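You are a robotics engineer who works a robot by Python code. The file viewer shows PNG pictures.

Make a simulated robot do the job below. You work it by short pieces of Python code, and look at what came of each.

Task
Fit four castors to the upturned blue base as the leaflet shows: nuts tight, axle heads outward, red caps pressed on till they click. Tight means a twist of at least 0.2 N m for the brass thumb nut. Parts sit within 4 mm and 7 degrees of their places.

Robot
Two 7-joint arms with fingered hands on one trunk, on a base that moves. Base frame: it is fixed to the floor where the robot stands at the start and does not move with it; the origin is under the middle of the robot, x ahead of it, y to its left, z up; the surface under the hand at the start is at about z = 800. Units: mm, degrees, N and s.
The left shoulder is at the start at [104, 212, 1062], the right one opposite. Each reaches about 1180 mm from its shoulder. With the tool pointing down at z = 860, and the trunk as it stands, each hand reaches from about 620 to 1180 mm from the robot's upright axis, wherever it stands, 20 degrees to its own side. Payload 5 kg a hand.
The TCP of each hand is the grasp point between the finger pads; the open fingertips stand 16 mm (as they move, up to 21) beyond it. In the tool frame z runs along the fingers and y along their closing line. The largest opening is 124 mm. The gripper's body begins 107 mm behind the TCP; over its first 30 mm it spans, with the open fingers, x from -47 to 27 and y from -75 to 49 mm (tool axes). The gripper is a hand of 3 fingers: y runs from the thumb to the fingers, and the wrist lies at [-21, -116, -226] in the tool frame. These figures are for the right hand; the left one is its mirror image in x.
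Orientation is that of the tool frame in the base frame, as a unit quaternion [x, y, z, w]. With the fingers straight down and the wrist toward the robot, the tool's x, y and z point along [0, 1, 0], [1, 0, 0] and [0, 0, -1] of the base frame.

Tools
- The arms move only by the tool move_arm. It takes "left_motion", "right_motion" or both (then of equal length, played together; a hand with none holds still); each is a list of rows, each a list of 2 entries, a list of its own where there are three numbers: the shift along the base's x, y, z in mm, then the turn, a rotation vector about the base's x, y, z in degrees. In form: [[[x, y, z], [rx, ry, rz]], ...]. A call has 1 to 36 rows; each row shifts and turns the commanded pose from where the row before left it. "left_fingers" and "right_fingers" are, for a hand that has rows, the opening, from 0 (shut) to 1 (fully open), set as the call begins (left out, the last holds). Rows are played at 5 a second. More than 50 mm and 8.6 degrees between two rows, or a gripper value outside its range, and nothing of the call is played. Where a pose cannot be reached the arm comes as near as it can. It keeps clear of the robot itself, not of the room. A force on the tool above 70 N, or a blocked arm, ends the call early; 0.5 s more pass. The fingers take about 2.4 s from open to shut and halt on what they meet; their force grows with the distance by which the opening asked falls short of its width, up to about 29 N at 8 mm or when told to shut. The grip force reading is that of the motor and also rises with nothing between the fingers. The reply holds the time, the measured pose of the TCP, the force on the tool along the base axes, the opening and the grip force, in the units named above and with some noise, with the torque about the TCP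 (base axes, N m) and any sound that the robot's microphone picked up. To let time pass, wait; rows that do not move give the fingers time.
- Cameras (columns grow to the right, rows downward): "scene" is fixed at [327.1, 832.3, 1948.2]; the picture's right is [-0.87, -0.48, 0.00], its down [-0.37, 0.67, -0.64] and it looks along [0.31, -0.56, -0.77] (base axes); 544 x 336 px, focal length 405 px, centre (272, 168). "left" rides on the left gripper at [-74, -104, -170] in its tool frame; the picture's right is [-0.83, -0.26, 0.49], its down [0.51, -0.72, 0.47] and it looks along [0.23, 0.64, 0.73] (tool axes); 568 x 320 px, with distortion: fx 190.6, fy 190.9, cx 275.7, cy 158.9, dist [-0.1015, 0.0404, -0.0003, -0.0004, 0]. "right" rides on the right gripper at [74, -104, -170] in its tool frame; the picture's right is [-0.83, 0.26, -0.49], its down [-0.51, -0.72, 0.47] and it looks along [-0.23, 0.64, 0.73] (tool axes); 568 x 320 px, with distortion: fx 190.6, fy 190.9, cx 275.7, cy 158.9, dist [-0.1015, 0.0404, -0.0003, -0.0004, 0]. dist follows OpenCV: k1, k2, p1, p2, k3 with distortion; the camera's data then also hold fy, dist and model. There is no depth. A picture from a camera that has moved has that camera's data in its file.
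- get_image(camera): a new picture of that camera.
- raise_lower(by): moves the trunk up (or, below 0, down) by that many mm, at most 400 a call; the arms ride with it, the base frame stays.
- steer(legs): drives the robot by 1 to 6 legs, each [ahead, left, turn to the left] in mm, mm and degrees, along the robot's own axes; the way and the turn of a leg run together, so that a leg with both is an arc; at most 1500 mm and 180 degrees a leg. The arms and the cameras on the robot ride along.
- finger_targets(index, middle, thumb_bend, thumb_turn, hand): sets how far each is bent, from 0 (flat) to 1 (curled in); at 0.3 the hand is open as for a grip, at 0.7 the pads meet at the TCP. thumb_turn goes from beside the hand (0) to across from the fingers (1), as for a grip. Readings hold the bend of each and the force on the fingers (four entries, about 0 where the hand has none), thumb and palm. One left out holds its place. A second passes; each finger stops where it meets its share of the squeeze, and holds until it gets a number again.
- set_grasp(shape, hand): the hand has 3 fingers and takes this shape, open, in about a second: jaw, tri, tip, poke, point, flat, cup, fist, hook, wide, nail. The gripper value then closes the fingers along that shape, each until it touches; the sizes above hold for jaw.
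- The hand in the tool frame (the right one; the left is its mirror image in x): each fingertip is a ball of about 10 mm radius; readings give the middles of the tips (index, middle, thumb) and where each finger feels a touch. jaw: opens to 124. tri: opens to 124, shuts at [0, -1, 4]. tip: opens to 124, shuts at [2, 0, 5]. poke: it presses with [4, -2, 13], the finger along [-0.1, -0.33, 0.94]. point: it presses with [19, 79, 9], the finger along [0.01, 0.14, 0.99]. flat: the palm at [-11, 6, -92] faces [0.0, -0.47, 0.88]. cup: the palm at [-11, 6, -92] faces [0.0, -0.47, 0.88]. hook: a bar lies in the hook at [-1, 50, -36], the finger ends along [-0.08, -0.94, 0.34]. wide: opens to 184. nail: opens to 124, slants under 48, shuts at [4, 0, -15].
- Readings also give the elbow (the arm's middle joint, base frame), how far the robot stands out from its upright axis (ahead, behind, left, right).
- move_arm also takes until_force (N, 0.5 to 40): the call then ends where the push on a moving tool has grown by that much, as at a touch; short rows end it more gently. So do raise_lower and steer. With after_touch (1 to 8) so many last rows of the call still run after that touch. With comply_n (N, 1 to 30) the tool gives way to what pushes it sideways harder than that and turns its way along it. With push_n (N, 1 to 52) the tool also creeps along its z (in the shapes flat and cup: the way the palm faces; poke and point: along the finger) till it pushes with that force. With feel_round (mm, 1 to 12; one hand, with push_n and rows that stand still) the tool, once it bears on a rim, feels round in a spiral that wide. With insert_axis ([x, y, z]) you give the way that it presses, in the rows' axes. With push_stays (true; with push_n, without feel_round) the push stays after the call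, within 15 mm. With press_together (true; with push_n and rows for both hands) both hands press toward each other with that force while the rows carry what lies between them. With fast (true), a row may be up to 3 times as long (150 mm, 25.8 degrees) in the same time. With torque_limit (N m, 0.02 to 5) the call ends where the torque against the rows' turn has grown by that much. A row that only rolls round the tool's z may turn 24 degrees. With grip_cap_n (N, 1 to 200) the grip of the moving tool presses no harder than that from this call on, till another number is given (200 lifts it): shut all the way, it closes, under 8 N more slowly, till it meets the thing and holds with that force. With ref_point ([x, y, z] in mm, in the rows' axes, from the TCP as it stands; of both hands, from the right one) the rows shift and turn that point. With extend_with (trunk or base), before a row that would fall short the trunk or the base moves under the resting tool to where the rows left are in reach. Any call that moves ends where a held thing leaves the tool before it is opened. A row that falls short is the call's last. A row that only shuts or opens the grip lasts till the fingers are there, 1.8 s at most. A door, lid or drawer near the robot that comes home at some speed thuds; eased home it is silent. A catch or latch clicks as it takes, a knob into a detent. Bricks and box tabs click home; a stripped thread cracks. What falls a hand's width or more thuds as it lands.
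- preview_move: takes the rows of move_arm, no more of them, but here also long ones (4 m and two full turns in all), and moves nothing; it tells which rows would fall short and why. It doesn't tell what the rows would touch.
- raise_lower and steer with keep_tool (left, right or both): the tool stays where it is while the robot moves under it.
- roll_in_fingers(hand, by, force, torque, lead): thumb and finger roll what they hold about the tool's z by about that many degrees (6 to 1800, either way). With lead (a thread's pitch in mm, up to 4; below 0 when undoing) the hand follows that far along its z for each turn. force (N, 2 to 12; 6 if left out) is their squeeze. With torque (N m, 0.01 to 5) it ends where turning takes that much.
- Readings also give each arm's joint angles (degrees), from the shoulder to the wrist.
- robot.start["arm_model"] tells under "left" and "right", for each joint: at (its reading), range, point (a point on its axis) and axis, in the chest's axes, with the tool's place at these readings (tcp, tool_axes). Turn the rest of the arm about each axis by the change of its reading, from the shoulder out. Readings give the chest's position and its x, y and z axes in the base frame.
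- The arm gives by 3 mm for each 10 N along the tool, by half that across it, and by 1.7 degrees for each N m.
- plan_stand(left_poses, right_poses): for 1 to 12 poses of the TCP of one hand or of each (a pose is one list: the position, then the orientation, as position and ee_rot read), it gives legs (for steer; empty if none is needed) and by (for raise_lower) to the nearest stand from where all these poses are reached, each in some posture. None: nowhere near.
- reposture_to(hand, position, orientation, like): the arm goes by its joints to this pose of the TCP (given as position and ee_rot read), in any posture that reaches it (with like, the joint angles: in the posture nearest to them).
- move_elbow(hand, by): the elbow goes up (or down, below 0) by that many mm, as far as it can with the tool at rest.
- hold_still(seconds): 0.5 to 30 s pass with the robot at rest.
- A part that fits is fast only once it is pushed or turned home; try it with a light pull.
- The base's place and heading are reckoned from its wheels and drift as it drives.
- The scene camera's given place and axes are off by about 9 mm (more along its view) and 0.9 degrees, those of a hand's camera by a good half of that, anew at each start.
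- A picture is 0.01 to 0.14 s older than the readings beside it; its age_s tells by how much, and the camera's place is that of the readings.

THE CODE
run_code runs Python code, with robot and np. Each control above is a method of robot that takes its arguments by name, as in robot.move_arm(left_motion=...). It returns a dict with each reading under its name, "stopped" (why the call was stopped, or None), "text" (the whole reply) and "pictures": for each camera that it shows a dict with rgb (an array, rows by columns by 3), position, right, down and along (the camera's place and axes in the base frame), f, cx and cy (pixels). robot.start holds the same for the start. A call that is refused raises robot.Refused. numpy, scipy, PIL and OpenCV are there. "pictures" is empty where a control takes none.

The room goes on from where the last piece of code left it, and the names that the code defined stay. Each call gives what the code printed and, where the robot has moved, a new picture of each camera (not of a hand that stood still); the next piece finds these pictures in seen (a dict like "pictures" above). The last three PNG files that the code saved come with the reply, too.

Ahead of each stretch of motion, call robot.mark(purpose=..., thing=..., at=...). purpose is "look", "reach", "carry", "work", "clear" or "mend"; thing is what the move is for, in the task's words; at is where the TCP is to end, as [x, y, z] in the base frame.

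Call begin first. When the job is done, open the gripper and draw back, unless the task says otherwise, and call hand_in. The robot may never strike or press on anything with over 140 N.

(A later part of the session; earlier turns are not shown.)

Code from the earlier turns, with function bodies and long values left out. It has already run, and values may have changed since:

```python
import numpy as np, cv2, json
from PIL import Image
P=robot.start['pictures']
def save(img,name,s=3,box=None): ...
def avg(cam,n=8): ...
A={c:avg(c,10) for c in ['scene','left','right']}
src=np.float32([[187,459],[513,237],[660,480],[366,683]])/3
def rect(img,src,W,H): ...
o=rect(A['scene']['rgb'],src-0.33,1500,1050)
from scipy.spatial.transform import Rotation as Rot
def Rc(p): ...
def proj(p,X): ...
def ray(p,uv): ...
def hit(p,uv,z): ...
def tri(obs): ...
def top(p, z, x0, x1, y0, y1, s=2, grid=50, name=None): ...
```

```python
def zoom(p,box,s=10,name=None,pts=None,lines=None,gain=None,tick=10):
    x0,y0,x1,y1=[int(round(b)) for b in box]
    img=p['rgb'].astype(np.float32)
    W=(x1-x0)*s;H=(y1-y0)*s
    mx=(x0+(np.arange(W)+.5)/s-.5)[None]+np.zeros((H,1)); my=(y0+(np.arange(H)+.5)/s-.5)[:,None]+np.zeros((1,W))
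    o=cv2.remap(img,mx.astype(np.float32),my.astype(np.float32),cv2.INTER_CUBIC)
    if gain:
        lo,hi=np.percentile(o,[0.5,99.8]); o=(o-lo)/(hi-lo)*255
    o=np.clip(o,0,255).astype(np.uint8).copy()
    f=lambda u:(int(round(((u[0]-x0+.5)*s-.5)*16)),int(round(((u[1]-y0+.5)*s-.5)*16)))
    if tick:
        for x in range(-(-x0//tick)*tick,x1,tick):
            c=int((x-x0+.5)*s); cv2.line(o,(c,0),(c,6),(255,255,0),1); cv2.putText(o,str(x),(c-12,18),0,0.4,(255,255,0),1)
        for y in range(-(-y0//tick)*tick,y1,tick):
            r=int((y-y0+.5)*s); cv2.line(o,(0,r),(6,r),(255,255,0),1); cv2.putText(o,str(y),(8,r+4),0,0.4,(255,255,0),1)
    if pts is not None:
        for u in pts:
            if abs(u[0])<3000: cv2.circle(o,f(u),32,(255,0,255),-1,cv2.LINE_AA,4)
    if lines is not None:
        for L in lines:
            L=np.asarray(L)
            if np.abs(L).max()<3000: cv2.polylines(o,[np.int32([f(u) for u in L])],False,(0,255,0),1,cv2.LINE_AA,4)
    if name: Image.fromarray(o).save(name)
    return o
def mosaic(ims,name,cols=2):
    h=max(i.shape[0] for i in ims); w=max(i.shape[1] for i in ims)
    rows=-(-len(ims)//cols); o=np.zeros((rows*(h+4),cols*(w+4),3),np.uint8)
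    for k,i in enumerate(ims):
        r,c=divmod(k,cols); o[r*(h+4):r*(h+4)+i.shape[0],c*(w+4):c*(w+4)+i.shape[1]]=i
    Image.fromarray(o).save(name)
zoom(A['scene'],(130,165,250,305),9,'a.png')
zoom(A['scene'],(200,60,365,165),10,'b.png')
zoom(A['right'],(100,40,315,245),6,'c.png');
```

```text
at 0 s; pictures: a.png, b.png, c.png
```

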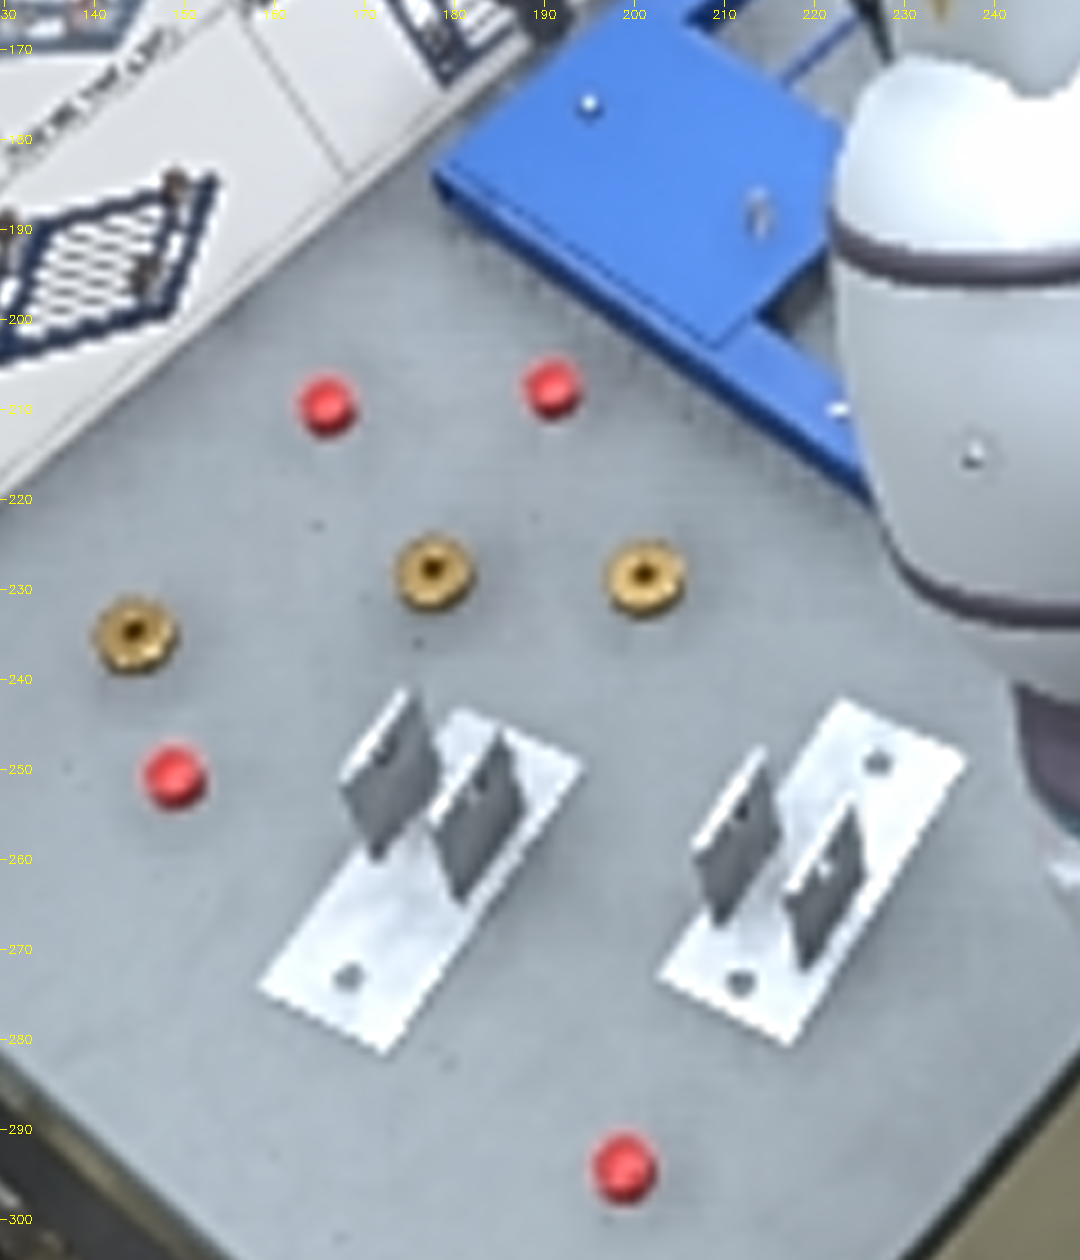

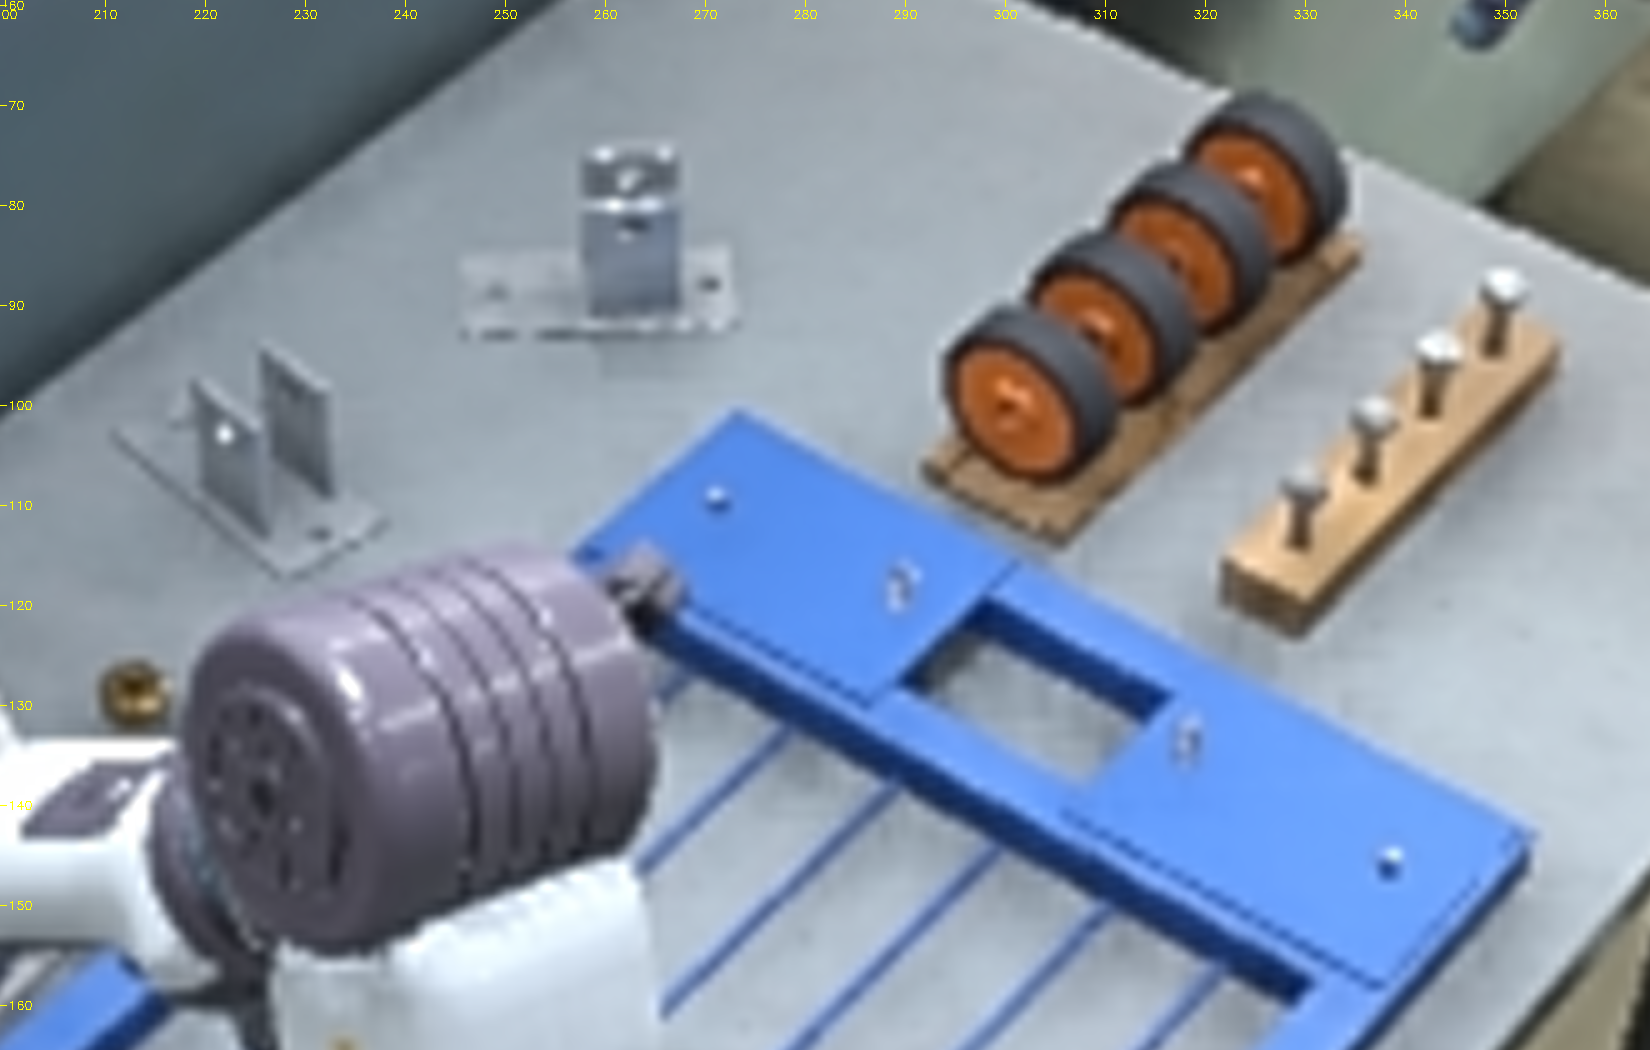

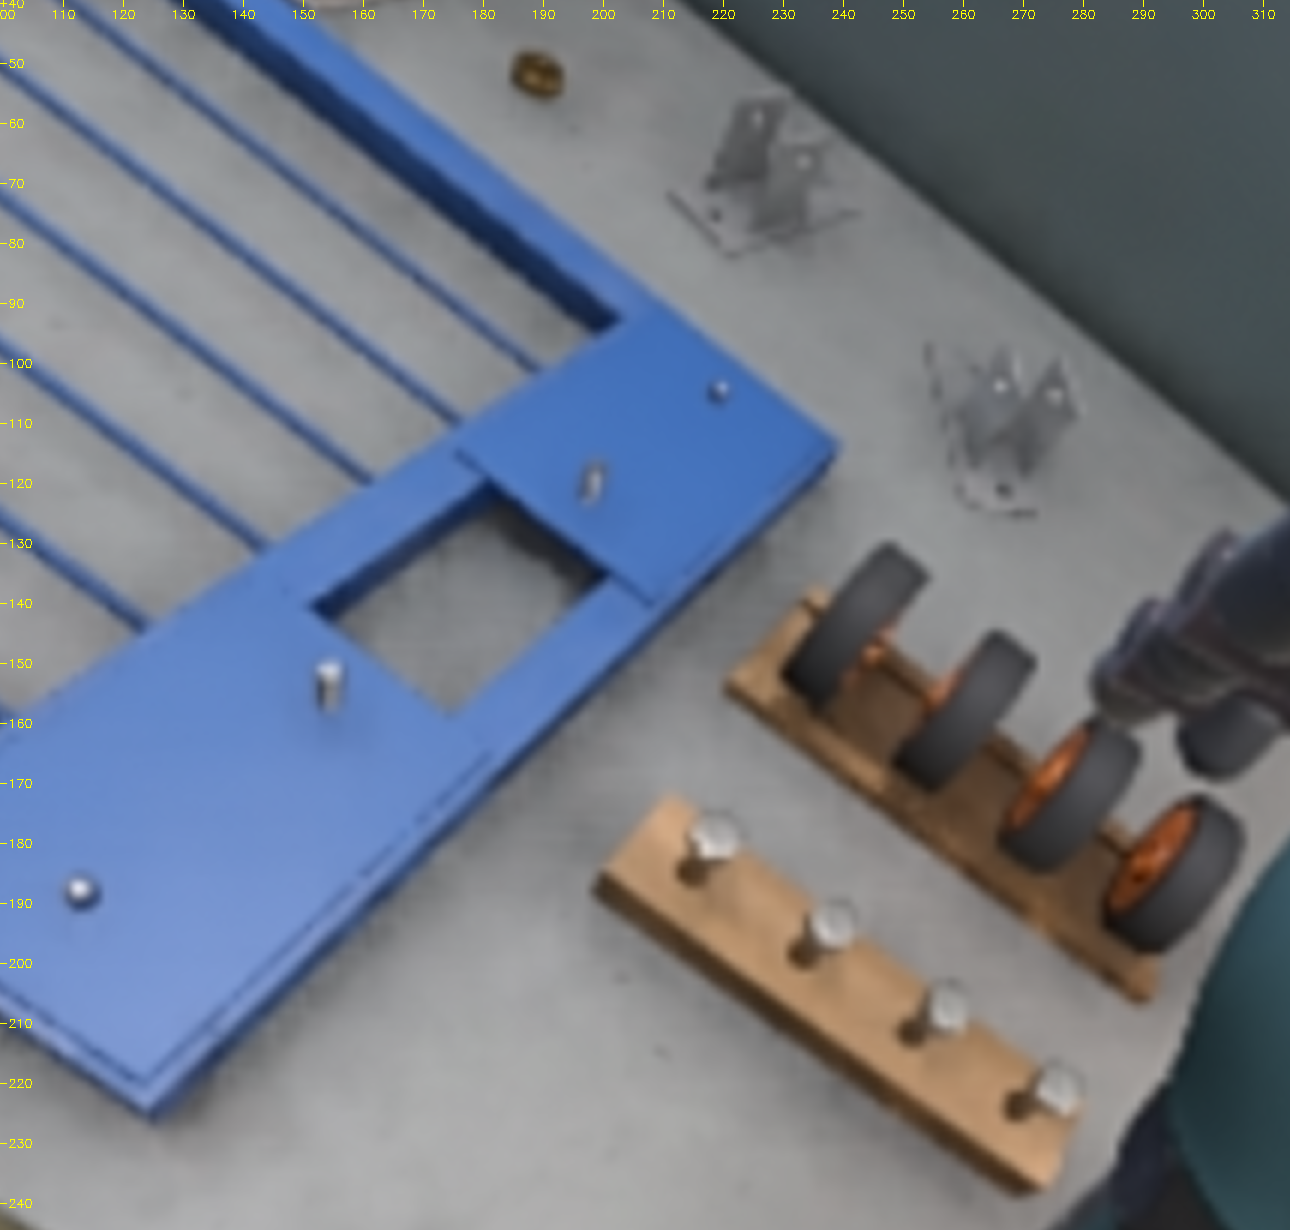

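```python
zoom(A['left'],(225,130,400,320),7,'a.png')
zoom(A['left'],(380,0,568,110),8,'b.png')
zoom(A['left'],(295,90,365,145),20,'c.png');
```

```text
at 0 s; pictures: a.png, b.png, c.png
```

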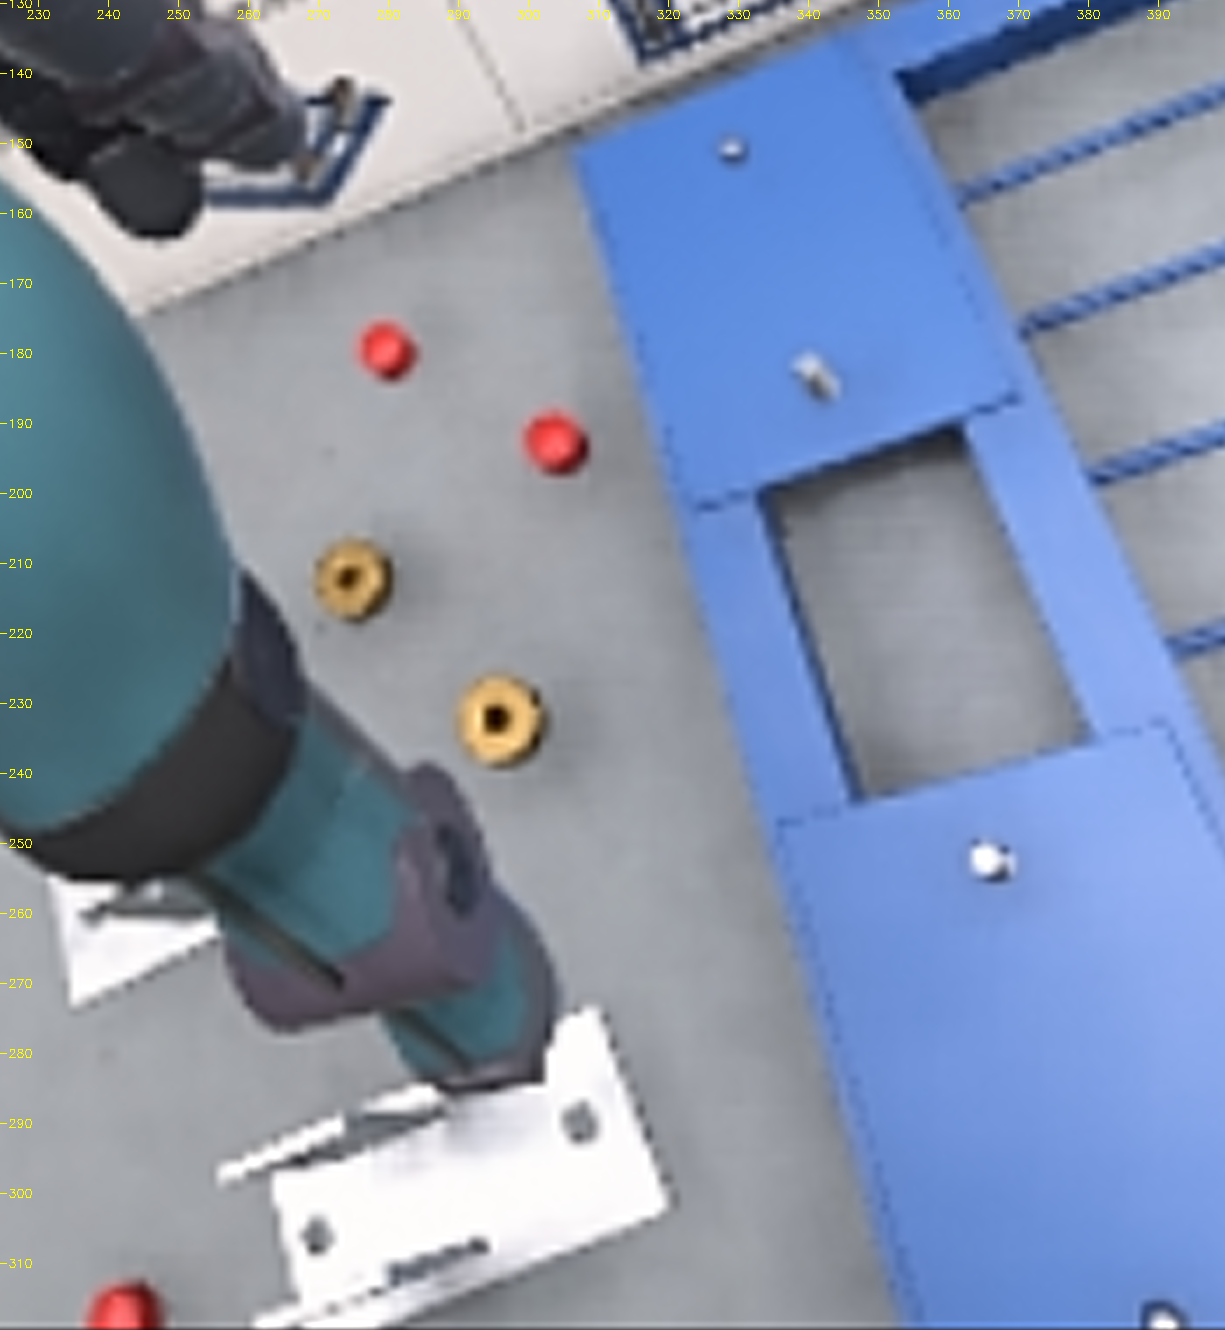

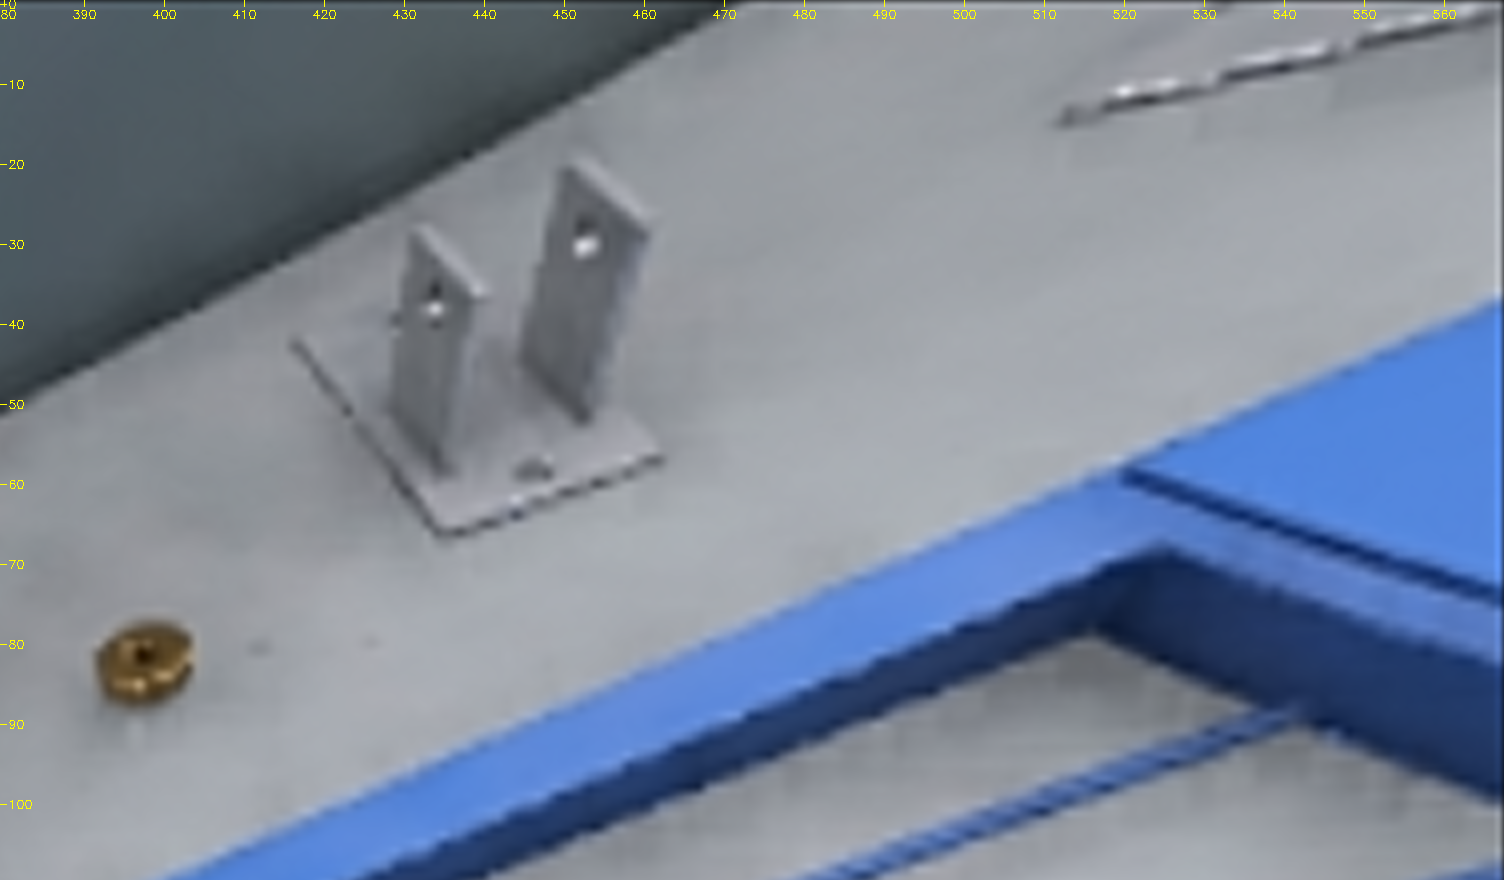

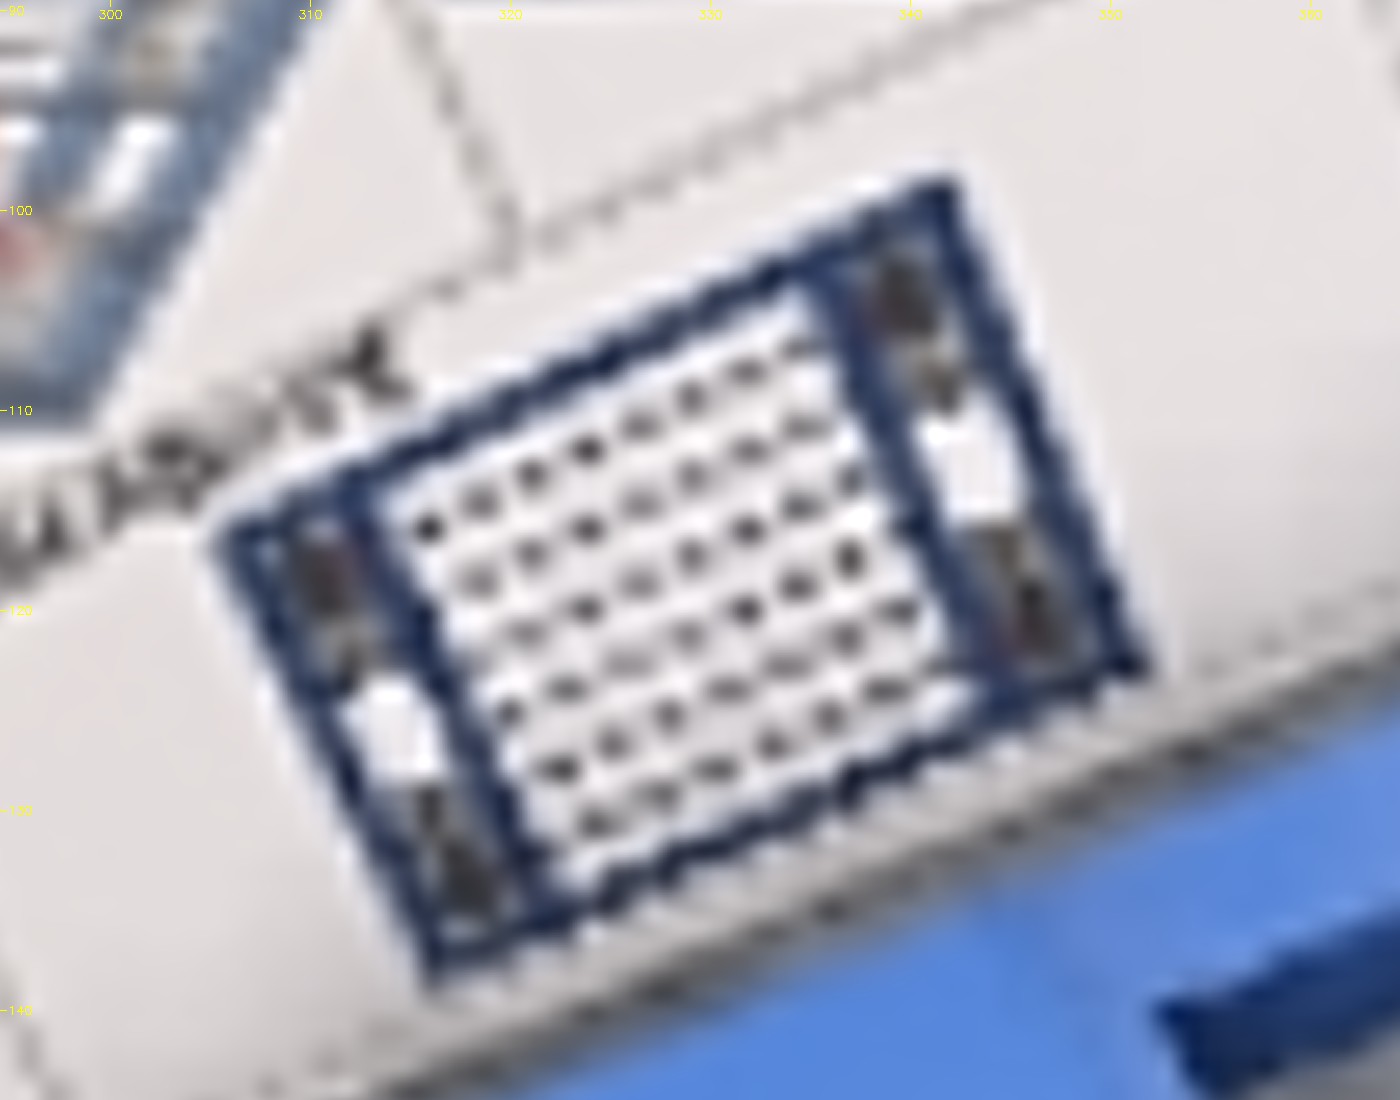

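```python
from scipy.optimize import least_squares
from scipy.ndimage import map_coordinates, gaussian_filter1d
PR={}  # name -> [value, prior mean, prior sigma]
def par(n,v,s): PR[n]=[float(v),float(v),float(s)]
def vals(): return {k:v[0] for k,v in PR.items()}
for c,(st,sr) in {'scene':(9,0.9),'left':(4,0.5),'right':(4,0.5)}.items():
    for i in range(3): par(f'{c}_t{i}',0,st); par(f'{c}_r{i}',0,sr)
VIEWS={}
def addview(name,cam,p,rd=None):
    VIEWS[name]={'cam':cam,'p':p,'rd':rd}
    if cam!='scene':
        for i in range(3): par(f'v{name}_t{i}',0,0.25); par(f'v{name}_r{i}',0,0.05)
def camv(name,V=None):
    V=V or vals(); w=VIEWS[name]; c=w['cam']; p=w['p']
    t=np.array([V[f'{c}_t{i}']+V.get(f'v{name}_t{i}',0) for i in range(3)]); r=np.array([V[f'{c}_r{i}']+V.get(f'v{name}_r{i}',0) for i in range(3)])
    R=Rc(p); R2=Rot.from_rotvec(np.radians(r)).as_matrix()@R
    q=dict(p); q['position']=p['position']+R.T@t; q['right'],q['down'],q['along']=R2
    return q
addview('s0','scene',A['scene']); addview('l0','left',A['left']); addview('r0','right',A['right'])
def place(V,n,L,z=None):
    L=np.atleast_2d(np.asarray(L,float)); a=np.radians(V[n+'_a']); c,s=np.cos(a),np.sin(a)
    return np.stack([V[n+'_x']+c*L[:,0]-s*L[:,1],V[n+'_y']+s*L[:,0]+c*L[:,1],V['zt']+L[:,2]],-1)
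par('zt',800,10)
for n,(x,y,a) in {'B':(780,20,-8),'F1':(725,432,92),'F2':(840,480,-88),'F3':(1070,-160,170),'F4':(1015,-335,210)}.items():
    par(n+'_x',x,50);par(n+'_y',y,50);par(n+'_a',a,20)
for k,v,s in [('BU',190,20),('BV',235,20),('BH',25,10),('PT',2,2),('SU',70,15),('SV',195,15),('PU',163,15),('SH',22,8),('PH',7,4),
              ('FT',3,1.5),('FW',26,4),('FP',34,8),('FS',58,8),('FE1',48,8),('FE2',72,8),('CW',17,3),('CH',58,8),('CO',21,4),('CT',3.5,1.5),('AH',48,8),('NH',10,4),('KH',12,4)]: par(k,v,s)
for n,(x,y) in {'N1':(843,362),'N2':(913,397),'N3':(990,470),'N4':(1068,-35),'C1':(922,308),'C2':(995,357),'C3':(940,508),'C4':(720,547)}.items():
    par(n+'_x',x,50);par(n+'_y',y,50)
OBS=[]  # view, fn(V)->Nx3, uv Nx2, normals or None, sigma, tag
def ob(view,fn,uv,s=0.5,tag=''): OBS.append([view,fn,np.atleast_2d(np.array(uv,float)),None,s,tag])
def Z(box,s): return lambda X,Y:(box[0]+X/s-.5,box[1]+Y/s-.5)
nut=lambda n:(lambda V:np.array([[V[n+'_x'],V[n+'_y'],V['zt']+V['NH']]]))
nutm=lambda n:(lambda V:np.array([[V[n+'_x'],V[n+'_y'],V['zt']+V['NH']/2]]))
capm=lambda n:(lambda V:np.array([[V[n+'_x'],V[n+'_y'],V['zt']+V['KH']/2]]))
stud=lambda su,sv,f=1:(lambda V:place(V,'B',[su*V['SU'],sv*V['SV'],V['BH']+V['PT']+f*V['SH']]))
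pin=lambda su,sv,f=1:(lambda V:place(V,'B',[su*V['PU'],sv*V['SV'],V['BH']+V['PT']+f*V['PH']]))
bcor=lambda su,sv:(lambda V:place(V,'B',[su*V['BU'],sv*V['BV'],V['BH']]))
# fork frame: origin under the axle, +x toward the pin hole
fpin=lambda n:(lambda V:place(V,n,[V['FP'],0,V['FT']]))
fstud=lambda n:(lambda V:place(V,n,[-V['FS'],0,V['FT']]))
fcor=lambda n,e,s:(lambda V:place(V,n,[V['FE1'] if e>0 else -V['FE2'],s*V['FW'],V['FT']]))
fck=lambda n,e,s:(lambda V:place(V,n,[e*V['CW'],s*(V['CO']-V['CT']/2),V['CH']]))
fckb=lambda n,e,s,o:(lambda V:place(V,n,[e*V['CW'],s*(V['CO']-(0 if o else V['CT'])),V['FT']]))
fah=lambda n,s,o:(lambda V:place(V,n,[0,s*(V['CO']-(0 if o else V['CT'])),V['AH']]))
z=Z((130,165),9)
for fn,xy,t in [(nut('N1'),(645,573),'N1'),(nut('N2'),(433,568),'N2'),(nut('N3'),(133,630),'N3'),(capm('C1'),(552,388),'C1'),(capm('C2'),(326,405),'C2'),(capm('C3'),(174,777),'C3'),(capm('C4'),(625,1169),'C4'),
  (fstud('F1'),(878,763),'F1s'),(fpin('F1'),(741,983),'F1p'),(fcor('F1',-1,-1),(842,697),'F1c'),(fcor('F1',-1,1),(968,760),'F1c'),(fcor('F1',1,1),(790,1046),'F1c'),(fcor('F1',1,-1),(657,975),'F1c'),
  (fck('F1',-1,-1),(760,747),'F1k'),(fck('F1',1,-1),(692,850),'F1k'),(fck('F1',1,1),(785,893),'F1k'),(fckb('F1',1,-1,0),(722,928),'F1b'),(fckb('F1',1,1,1),(808,973),'F1b'),
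  (fstud('F2'),(348,976),'F2s'),(fcor('F2',-1,1),(258,985),'F2c'),(fcor('F2',-1,-1),(388,1055),'F2c'),(fcor('F2',1,-1),(583,765),'F2c'),(fcor('F2',1,1),(460,705),'F2c'),
  (fck('F2',1,1),(405,688),'F2k'),(fck('F2',-1,1),(340,780),'F2k'),(fck('F2',-1,-1),(430,822),'F2k'),(fckb('F2',-1,1,0),(377,865),'F2b'),(fckb('F2',-1,-1,1),(463,906),'F2b'),
  (pin(1,1,.5),(589,108),'pin'),(stud(1,1,.5),(759,212),'stud'),(bcor(1,1),(433,175),'bc')]: ob('s0',fn,z(*xy),0.5,t)
z=Z((200,60),10)
for fn,xy,t in [(nut('N4'),(133,685),'N4'),(bcor(1,-1),(738,408),'bc'),(bcor(-1,-1),(1537,836),'bc'),(pin(1,-1,.5),(717,501),'pin'),(pin(-1,-1,.5),(1390,863),'pin'),(stud(1,-1,.5),(902,588),'stud'),(stud(-1,-1,.5),(1188,742),'stud'),
  (fpin('F3'),(320,533),'F3p'),(fcor('F3',-1,-1),(112,428),'F3c'),(fcor('F3',1,-1),(287,575),'F3c'),(fcor('F3',1,1),(387,520),'F3c'),(fck('F3',-1,1),(262,347),'F3k'),(fck('F3',-1,-1),(193,380),'F3k'),
  (fpin('F4'),(710,285),'F4p'),(fstud('F4'),(498,291),'F4s'),(fcor('F4',-1,-1),(462,330),'F4c'),(fcor('F4',1,-1),(740,322),'F4c'),(fck('F4',-1,-1),(582,206),'F4k'),(fck('F4',1,-1),(680,204),'F4k'),(fck('F4',-1,1),(585,151),'F4k'),(fck('F4',1,1),(678,150),'F4k')]: ob('s0',fn,z(*xy),0.5,t)
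z=Z((100,40),6)
for fn,xy,t in [(nutm('N4'),(537,75),'N4'),(bcor(1,-1),(842,443),'bc'),(bcor(-1,-1),(150,1105),'bc'),(pin(1,-1,.5),(719,391),'pin'),(pin(-1,-1,.5),(81,891),'pin'),(stud(1,-1,.5),(593,482),'stud'),(stud(-1,-1,1),(329,670),'stud'),(stud(-1,-1,0),(330,703),'stud'),
  (fpin('F3'),(716,215),'F3p'),(fpin('F4'),(1005,489),'F4p'),(fcor('F3',1,-1),(668,190),'F3c'),(fcor('F3',1,1),(730,253),'F3c'),(fcor('F3',-1,1),(860,212),'F3c')]: ob('r0',fn,z(*xy),0.5,t)
z=Z((225,130),7)
for fn,xy,t in [(nut('N1'),(496,718),'N1'),(nut('N2'),(348,577),'N2'),(capm('C1'),(555,442),'C1'),(capm('C2'),(386,351),'C2'),(bcor(1,1),(570,150),'bc'),(pin(1,1,.5),(732,150),'pin'),(stud(1,1,1),(808,367),'stud'),(stud(1,1,0),(826,387),'stud'),(stud(-1,1,1),(986,860),'stud'),
  (fstud('F1'),(579,1123),'F1s'),(fpin('F1'),(317,1236),'F1p'),(fcor('F1',-1,-1),(598,1004),'F1c'),(fcor('F1',-1,1),(671,1208),'F1c'),(fcor('F1',1,-1),(270,1178),'F1c'),(fck('F1',1,-1),(219,1177),'F1k'),(fcor('F2',-1,-1),(72,1007),'F2c')]: ob('l0',fn,z(*xy),0.4,t)
z=Z((380,0),8)
for fn,xy,t in [(nut('N4'),(143,655),'N4'),(fpin('F3'),(533,468),'F3p'),(fcor('F3',-1,-1),(293,338),'F3c'),(fcor('F3',1,-1),(443,533),'F3c'),(fcor('F3',1,1),(665,455),'F3c'),(fck('F3',-1,1),(572,156),'F3k'),(fck('F3',1,1),(655,228),'F3k'),(fck('F3',-1,-1),(420,224),'F3k'),(fck('F3',1,-1),(483,295),'F3k'),(fah('F3',1,0),(586,237),'F3h'),(fah('F3',-1,1),(434,299),'F3h'),(fcor('F4',-1,-1),(1060,118),'F4c')]: ob('l0',fn,z(*xy),0.6,t)
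def resid(V,obs):
    cams={}; out=[]
    for v,fn,uv,nm,s,t in obs:
        if v not in cams: cams[v]=camv(v,V)
        d=proj(cams[v],fn(V))-uv
        out.append((d.ravel() if nm is None else (d*nm).sum(1))/s)
    return out
SD={}
def solve(free=None,obs=None,show=True):
    obs=OBS if obs is None else obs
    names=[k for k in PR if (free is None or free(k))]
    V=vals(); m=np.array([PR[k][1] for k in names]); sg=np.array([PR[k][2] for k in names])
    def f(x):
        V.update(zip(names,x)); r=np.concatenate(resid(V,obs))
        r=np.sign(r)*np.sqrt(2*4*(np.sqrt(1+r*r/4)-1))
        return np.concatenate([r,(x-m)/sg])
    s=least_squares(f,[V[k] for k in names],x_scale='jac',max_nfev=15)
    C=np.linalg.inv(s.jac.T@s.jac)
    for k,x,d in zip(names,s.x,np.sqrt(np.diag(C))): PR[k][0]=x; SD[k]=d
    if show:
        print('cost',round(s.cost,1),'n',len(s.fun)-len(names))
        for o,r in zip(obs,resid(vals(),obs)):
            if np.sqrt(np.mean(r**2))>2: print('big',o[0],o[5],(r*o[4])[:4])
def show(*pre):
    print('; '.join(f'{k}={v[0]:.2f}±{SD.get(k,0):.2f}' for k,v in PR.items() if (k.startswith(pre) if pre else not k.startswith('v'))))
solve(); show()
```

```text
cost 43.6 n 186
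big l0 F1c [-0.73 -3.15]
scene_t0=6.34±6.19; scene_r0=0.57±0.19; scene_t1=0.06±5.36; scene_r1=-0.46±0.25; scene_t2=-3.73±7.16; scene_r2=0.02±0.26; left_t0=0.87±3.09; left_r0=0.32±0.27; left_t1=1.36±3.20; left_r1=-0.39±0.26; left_t2=1.91±2.99; left_r2=-0.10±0.23; right_t0=0.36±3.43; right_r0=-0.08±0.27; right_t1=-1.96±3.40; right_r1=-0.36±0.34; right_t2=0.95±3.08; right_r2=-0.24±0.31; zt=809.37±4.22; B_x=771.75±3.33; B_y=14.82±3.11; B_a=-9.20±0.28; F1_x=720.63±3.62; F1_y=429.96±3.78; F1_a=92.33±0.41; F2_x=836.08±4.04; F2_y=465.76±4.00; F2_a=-87.50±0.65; F3_x=1069.66±4.80; F3_y=-164.00±4.16; F3_a=160.85±0.60; F4_x=1003.77±4.83; F4_y=-349.19±4.77; F4_a=212.49±1.19; BU=189.61±1.47; BV=269.82±1.74; BH=22.94±1.93; PT=2.93±1.26; SU=67.47±0.61; SV=215.04±1.37; PU=157.68±1.25; SH=20.16±1.73; PH=8.87±2.40; FT=2.05±1.20; FW=25.42±0.34; FP=31.60±0.78; FS=57.59±0.86; FE1=42.95±0.71; FE2=73.97±0.77; CW=19.97±0.42; CH=61.40±1.37; CO=19.00±0.58; CT=3.66±0.99; AH=50.06±1.67; NH=12.44±1.74; KH=12.41±3.13; N1_x=832.64±3.82; N1_y=353.31±3.66; N2_x=899.46±4.17; N2_y=388.01±3.90; N3_x=976.16±4.94; N3_y=459.21±4.48; N4_x=1051.38±4.75; N4_y=-36.28±3.95; C1_x=910.76±4.10; C1_y=302.77±3.64; C2_x=978.58±4.53; C2_y=349.28±3.93; C3_x=930.05±4.81; C3_y=495.11±4.51; C4_x=714.60±4.15; C4_y=534.06±4.40
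at 0 s; pictures: none, as the robot has not moved
```

```python
AM=robot.start['arm_model']
RD=robot.start
def chest(rd): return np.array(rd['chest position']),np.array(rd['chest axes']).T
def fk(h,q,rd,full=False):
    m=AM[h]; R=np.eye(3); t=np.zeros(3); pts=[]; ax=[]
    for i in range(7):
        p=np.array(m['point'][i]); a=np.array(m['axis'][i]); a=a/np.linalg.norm(a)
        pts.append(R@p+t); ax.append(R@a)
        Ri=Rot.from_rotvec(a*np.radians(q[i]-m['at'][i])).as_matrix()
        t=R@(p-Ri@p)+t; R=R@Ri
    cp,cR=chest(rd)
    P=cp+cR@(R@np.array(m['tcp'])+t); RR=cR@R@np.array(m['tool_axes']).T
    if full: return P,RR,np.array([cp+cR@p for p in pts]),np.array([cR@a for a in ax])
    return P,RR
print(fk('left',RD['left_joint angles'],RD,True))
def Rz(a): return Rot.from_euler('z',a,degrees=True).as_matrix()
def Rax(ax,a): ax=np.array(ax,float); return Rot.from_rotvec(ax/np.linalg.norm(ax)*np.radians(a)).as_matrix()
R0=np.array([[0,1,0],[1,0,0],[0,0,-1.]]).T
def down(yaw): return Rz(yaw)@R0
def quat(R): return Rot.from_matrix(R).as_quat()
def pose(P,R): return [float(x) for x in list(P)+list(quat(R))]
def Bp(u,v,z): return place(vals(),'B',[u,v,z])[0]
V=vals(); ya=V['B_a']; U=Rz(ya)[:,0]; Vv=Rz(ya)[:,1]
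z=Z((100,40),6); c=camv('r0')
for xy in [(714,835),(832,923),(945,1006),(1057,1088)]: print('axle',hit(c,z(*xy),868))
z2=Z((200,60),10); cs=camv('s0')
for a,b in zip([(714,835),(832,923),(945,1006),(1057,1088)],[(1303,487),(1372,415),(1439,350),(1503,287)]): print(tri([(c,z(*a)),(cs,z2(*b))]))
print(tri([(c,z(592,878)),(cs,z2(1300,603))]),tri([(c,z(672,792)),(cs,z2(1222,560))]))
print(hit(cs,z2(1008,400),855),hit(cs,z2(1252,185),855))
Lp={'F1':([720,430,855],down(2)),'F2':([836,466,855],down(2)),'LF':(Bp(126,215,75),down(ya-90)),'LN':(Bp(-126,215,75),down(ya-90)),
 'N3':([976,459,824],down(0)),'sRN':(Bp(-68,-215,45),down(ya-90)),'W1':([790,-330,885],down(ya-90)),'W2':([780,-385,885],down(ya-90)),'wRN':(Bp(-126,-215,105),down(ya-90)),'wRF':(Bp(126,-215,105),down(ya-90)),
 'aLF':(Bp(126,250,76),Rax(U,-60)@down(ya)),'aLN':(Bp(-126,250,76),Rax(U,-60)@down(ya))}
Rp={'F3':([1070,-164,855],down(71)),'F4':([1004,-349,855],down(-58)),'RF':(Bp(126,-215,75),down(ya+90)),'RN':(Bp(-126,-215,75),down(ya+90)),'N4':([1051,-36,824],down(30)),
 'wLF':(Bp(126,215,105),down(ya+90)),'wLN':(Bp(-126,215,105),down(ya+90)),'aRF':(Bp(126,-250,76),Rax(U,60)@down(ya)),'aRN':(Bp(-126,-250,76),Rax(U,60)@down(ya)),'W4':([760,-495,885],down(ya+90)),'C2':([979,349,824],Rax(U,-30)@down(ya)),'ax':([650,-480,868],Rax(U,-30)@down(ya))}
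for h,D in (('left',Lp),('right',Rp)):
    for k,(p,R) in D.items():
        r=robot.plan_stand(**{h+'_poses':[pose(p,R)]}); print(h,k,r['text'][:200].replace('\n',' | '))
print(robot.plan_stand(left_poses=[pose(*x) for x in Lp.values()],right_poses=[pose(*x) for x in Rp.values()])['text'])
```

```text
(array([ 803.25,  287.34, 1052.49]), array([[ 0.,  1., -0.],
       [ 1., -0.,  0.],
       [ 0., -0., -1.]]), array([[ 104.69,  128.1 , 1060.96],
       [ 104.69,  211.9 , 1060.96],
       [ 212.23,  292.18, 1010.13],
       [ 483.9 ,  469.21,  919.11],
       [ 570.13,  429.53, 1029.76],
       [ 687.61,  308.37, 1278.07],
       [ 720.71,  308.42, 1234.12]]), array([[ 0.  , -1.  ,  0.  ],
       [ 0.43,  0.  ,  0.9 ],
       [-0.75, -0.56,  0.35],
       [ 0.33, -0.78, -0.54],
       [-0.39,  0.4 , -0.83],
       [-0.36, -0.9 , -0.27],
       [-0.6 , -0.  ,  0.8 ]]))
axle [ 678.95 -319.17  868.  ]
axle [ 670.78 -368.45  868.  ]
axle [ 662.81 -416.79  868.  ]
axle [ 654.37 -466.4   868.  ]
(array([ 683.21, -319.6 ,  862.24]), [array([ 0.3, -0.4]), array([0.2, 0.2])])
(array([ 674.84, -369.65,  863.75]), [array([ 0.5, -0.7]), array([0.3, 0.3])])
(array([ 666.35, -418.46,  864.37]), [array([ 0.5, -0.6]), array([0.3, 0.3])])
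(array([ 658.68, -469.47,  862.76]), [array([ 0.5, -0.7]), array([0.3, 0.3])])
(array([ 665.83, -291.33,  829.17]), [array([ 1. , -1.4]), array([0.7, 0.6])]) (array([ 706.23, -299.38,  830.26]), [array([-0.,  0.]), array([-0., -0.])])
[ 811.52 -317.18  855.  ] [ 781.09 -490.08  855.  ]
left F1 legs: [] | by: 0.0
left F2 legs: [] | by: 0.0
left LF legs: [[150.0, 0.0, 0.0]] | by: 0.0
left LN legs: [] | by: 0.0
left N3 legs: [[75.0, 0.0, 0.0]] | by: 0.0
left sRN legs: [] | by: 0.0
left W1 legs: [[75.0, -75.0, 0.0]] | by: 0.0
left W2 legs: [[75.0, -150.0, 0.0]] | by: 0.0
left wRN legs: [] | by: 0.0
left wRF legs: [[150.0, 0.0, 0.0]] | by: 0.0
left aLF legs: [[75.0, 0.0, 0.0]] | by: 0.0
left aLN legs: [] | by: 0.0
right F3 legs: [[225.0, 0.0, 0.0]] | by: 0.0
right F4 legs: [[75.0, 0.0, 0.0]] | by: -100.0
right RF legs: [[75.0, 0.0, 0.0]] | by: 0.0
right RN legs: [] | by: 0.0
right N4 legs: [[150.0, 0.0, 0.0]] | by: 0.0
right wLF legs: [[150.0, 75.0, 0.0]] | by: 0.0
right wLN legs: [] | by: 0.0
right aRF legs: [] | by: 0.0
right aRN legs: [] | by: 0.0
right W4 legs: [[75.0, 0.0, 0.0]] | by: 0.0
right C2 legs: [[225.0, 225.0, 0.0]] | by: 0.0
right ax legs: [] | by: 0.0
legs: [[375.0, 75.0, 0.0]]
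by: 300.0
at 0 s; pictures: scene
```

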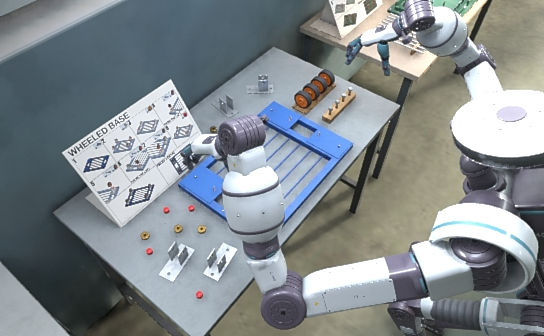

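```python
import time
def fkf(h,q,cp,cR):
    m=AMn[h]; R=np.eye(3); t=np.zeros(3); pts=np.zeros((7,3)); ax=np.zeros((7,3))
    d=np.radians(q-m['at'])
    for i in range(7):
        p=m['point'][i]; pts[i]=R@p+t; ax[i]=R@m['axis'][i]
        K=m['K'][i]; Ri=np.eye(3)+np.sin(d[i])*K+(1-np.cos(d[i]))*m['K2'][i]
        t=R@(p-Ri@p)+t; R=R@Ri
    return cp+cR@(R@m['tcp']+t), cR@R@m['T'], cp+pts@cR.T, ax@cR.T
AMn={}
for h in AM:
    m=AM[h]; a=np.array(m['axis']); a/=np.linalg.norm(a,axis=1)[:,None]
    K=[np.array([[0,-x[2],x[1]],[x[2],0,-x[0]],[-x[1],x[0],0]]) for x in a]
    AMn[h]=dict(at=np.array(m['at']),point=np.array(m['point']),axis=a,K=K,K2=[k@k for k in K],tcp=np.array(m['tcp']),T=np.array(m['tool_axes']).T,lo=np.array(m['range'])[:,0],hi=np.array(m['range'])[:,1])
def ik(h,P,R,q0,cp,cR,it=40,mg=3,center=0.0):
    m=AMn[h]; q=np.clip(np.array(q0,float),m['lo']+mg,m['hi']-mg)
    for k in range(it):
        p,r,pts,ax=fkf(h,q,cp,cR)
        e=np.r_[P-p,300*cv2.Rodrigues(R@r.T)[0].ravel()]
        n=np.linalg.norm(e)
        if n<1 and (center==0 or k>it-3): break
        if n>150: e*=150/n
        J=np.vstack([np.cross(ax,p-pts).T,300*ax.T])
        w=np.ones(7)
        for rep in range(2):
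            Jw=J*w; Ji=Jw.T@np.linalg.inv(Jw@Jw.T+200*np.eye(6)); dq=Ji@e
            bad=((q+np.degrees(dq)>m['hi']-mg)&(q>m['hi']-mg-1e-6))|((q+np.degrees(dq)<m['lo']+mg)&(q<m['lo']+mg+1e-6))
            if not bad.any(): break
            w[bad]=0
        q=np.clip(q+np.degrees(dq),m['lo']+mg,m['hi']-mg)
    return q,n,pts
rng=np.random.default_rng(0)
def iks(h,P,R,cp,cR,n=14):
    out=[]; m=AMn[h]
    for i in range(n):
        q0=np.r_[rng.uniform(40,130),rng.uniform(0,90),rng.uniform(-90,60),rng.uniform(40,110),rng.uniform(-160,160),rng.uniform(-100,100),rng.uniform(-160,160)]
        q,e,pts=ik(h,np.array(P,float),R,q0,cp,cR,it=30)
        if e<2: out.append((q,pts))
    return out
cp,cR=chest(RD)
for h in AM:
    m=AMn[h]; print(np.linalg.norm(m['point'][3]-m['point'][1]),np.linalg.norm(m['point'][5]-m['point'][3]))
for h,D in (('left',Lp),('right',Rp)):
    s=np.array([104,212 if h=='left' else -212,1062])
    for k,(p,R) in D.items():
        w=np.array(p)+R@np.array([21 if h=='left' else -21,-116,-226])
        print(h,k,w.round(),[int(np.linalg.norm(w-s-np.array(d))) for d in [(0,0,0),(150,0,0),(200,0,100),(250,0,150)]])
t=time.time()
for h,D in (('left',Lp),('right',Rp)):
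    for k,(p,R) in D.items():
        S=iks(h,p,R,cp+np.array([200,20,50]),cR,10)
        print(h,k,len(S),[(int(pts[3][2]),q[3:].round().astype(int).tolist()) for q,pts in sorted(S,key=lambda s:-s[1][3][2])[:3]])
print(time.time()-t)
```

```text
479.72885049786197 442.9805864820715
479.8170276261567 443.13186525006296
left F1 [ 603.  447. 1081.] [552, 421, 389, 366]
left F2 [ 719.  483. 1081.] [672, 538, 502, 473]
left LF [ 970.  318. 1110.] [873, 725, 676, 633]
left LN [ 721.  358. 1110.] [635, 491, 444, 407]
left N3 [ 860.  480. 1050.] [802, 662, 627, 595]
left sRN [ 710.  -75. 1080.] [670, 538, 503, 475]
left W1 [ 829. -219. 1111.] [845, 720, 681, 649]
left W2 [ 819. -274. 1111.] [866, 746, 710, 680]
left wRN [ 652.  -66. 1140.] [619, 492, 446, 414]
left wRF [ 901. -106. 1140.] [861, 725, 676, 636]
left aLF [855. 464. 980.] [795, 656, 632, 606]
left aLN [606. 504. 980.] [586, 464, 457, 449]
right F3 [1052. -281. 1081.] [950, 801, 755, 713]
right F4 [ 925. -262. 1081.] [822, 672, 627, 587]
right RF [ 864. -335. 1110.] [771, 624, 575, 534]
right RN [ 615. -295. 1110.] [520, 373, 326, 292]
right N4 [ 961. -112. 1050.] [862, 714, 673, 636]
right wLF [ 933.   89. 1140.] [885, 746, 697, 656]
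right wLN [ 684.  129. 1140.] [677, 554, 511, 480]
right aRF [ 709. -437.  980.] [650, 513, 497, 479]
right aRN [ 460. -397.  980.] [409, 288, 302, 314]
right W4 [ 762. -613. 1111.] [772, 649, 610, 580]
right C2 [ 880.  461. 1030.] [1027, 919, 895, 873]
right ax [ 551. -368. 1074.] [473, 335, 304, 286]
left F1 0 []
left F2 7 [(1403, [126, 47, -18, 89]), (1109, [126, 62, -58, 46]), (1108, [126, 62, -58, 46])]
left LF 6 [(1295, [96, -23, 52, 94]), (1199, [96, -44, 61, 109]), (882, [96, -89, 104, 128])]
left LN 7 [(1392, [133, 161, -36, -92]), (1104, [133, 118, -65, -51]), (1020, [133, -68, 76, 134])]
left N3 7 [(1283, [106, 70, -28, 57]), (1212, [106, -111, 39, -130]), (1150, [106, 66, -47, 45])]
left sRN 6 [(1363, [122, -61, 12, 168]), (809, [122, 67, -93, -7]), (808, [122, 67, -93, -7])]
left W1 6 [(1374, [92, 7, 24, 111]), (1369, [92, 2, 24, 115]), (1197, [92, 112, -42, -17])]
left W2 6 [(1368, [86, 13, 25, 110]), (1166, [86, -73, 46, 166]), (1041, [86, 87, -63, -12])]
left wRN 4 [(1022, [129, -99, 69, -169]), (966, [129, 78, -77, 9]), (878, [129, 73, -91, 6])]
left wRF 8 [(1304, [93, -34, 36, 134]), (1234, [93, -54, 43, 146]), (1053, [93, 96, -67, -23])]
left aLF 7 [(1194, [106, 16, 22, 140]), (1153, [106, -4, 21, 157]), (1125, [106, -18, 22, 168])]
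left aLN 7 [(1241, [134, -160, -21, -58]), (1147, [134, 157, -22, -18]), (1143, [134, 156, -22, -16])]
right F3 6 [(1301, [80, 85, 74, 56]), (1168, [80, -51, 50, 130]), (1154, [80, -54, 52, 132])]
right F4 10 [(1343, [104, -102, 64, -60]), (1299, [104, -107, 71, -62]), (1015, [104, 42, -106, 96])]
right RF 4 [(1010, [112, 104, -74, -38]), (861, [112, 89, -97, -35]), (846, [112, 87, -101, -35])]
right RN 0 []
right N4 6 [(1314, [97, 84, -19, 51]), (881, [97, 48, -79, 18]), (876, [97, 48, -80, 17])]
right wLF 6 [(1356, [93, -21, 26, 136]), (1198, [92, -71, 45, 167]), (1112, [92, 96, -57, -10])]
right wLN 7 [(1401, [124, 87, -18, 40]), (1395, [124, 86, -19, 40]), (1230, [124, 80, -44, 34])]
right aRF 9 [(1313, [125, 121, 100, 95]), (1231, [125, 130, 112, 104]), (1166, [125, 58, 1, 96])]
right aRN 0 []
right W4 8 [(1312, [104, 72, 98, 7]), (1179, [104, -46, 70, 101]), (1121, [104, -54, 76, 106])]
right C2 0 []
right ax 0 []
3.069124937057495
at 0 s; pictures: none, as the robot has not moved
```

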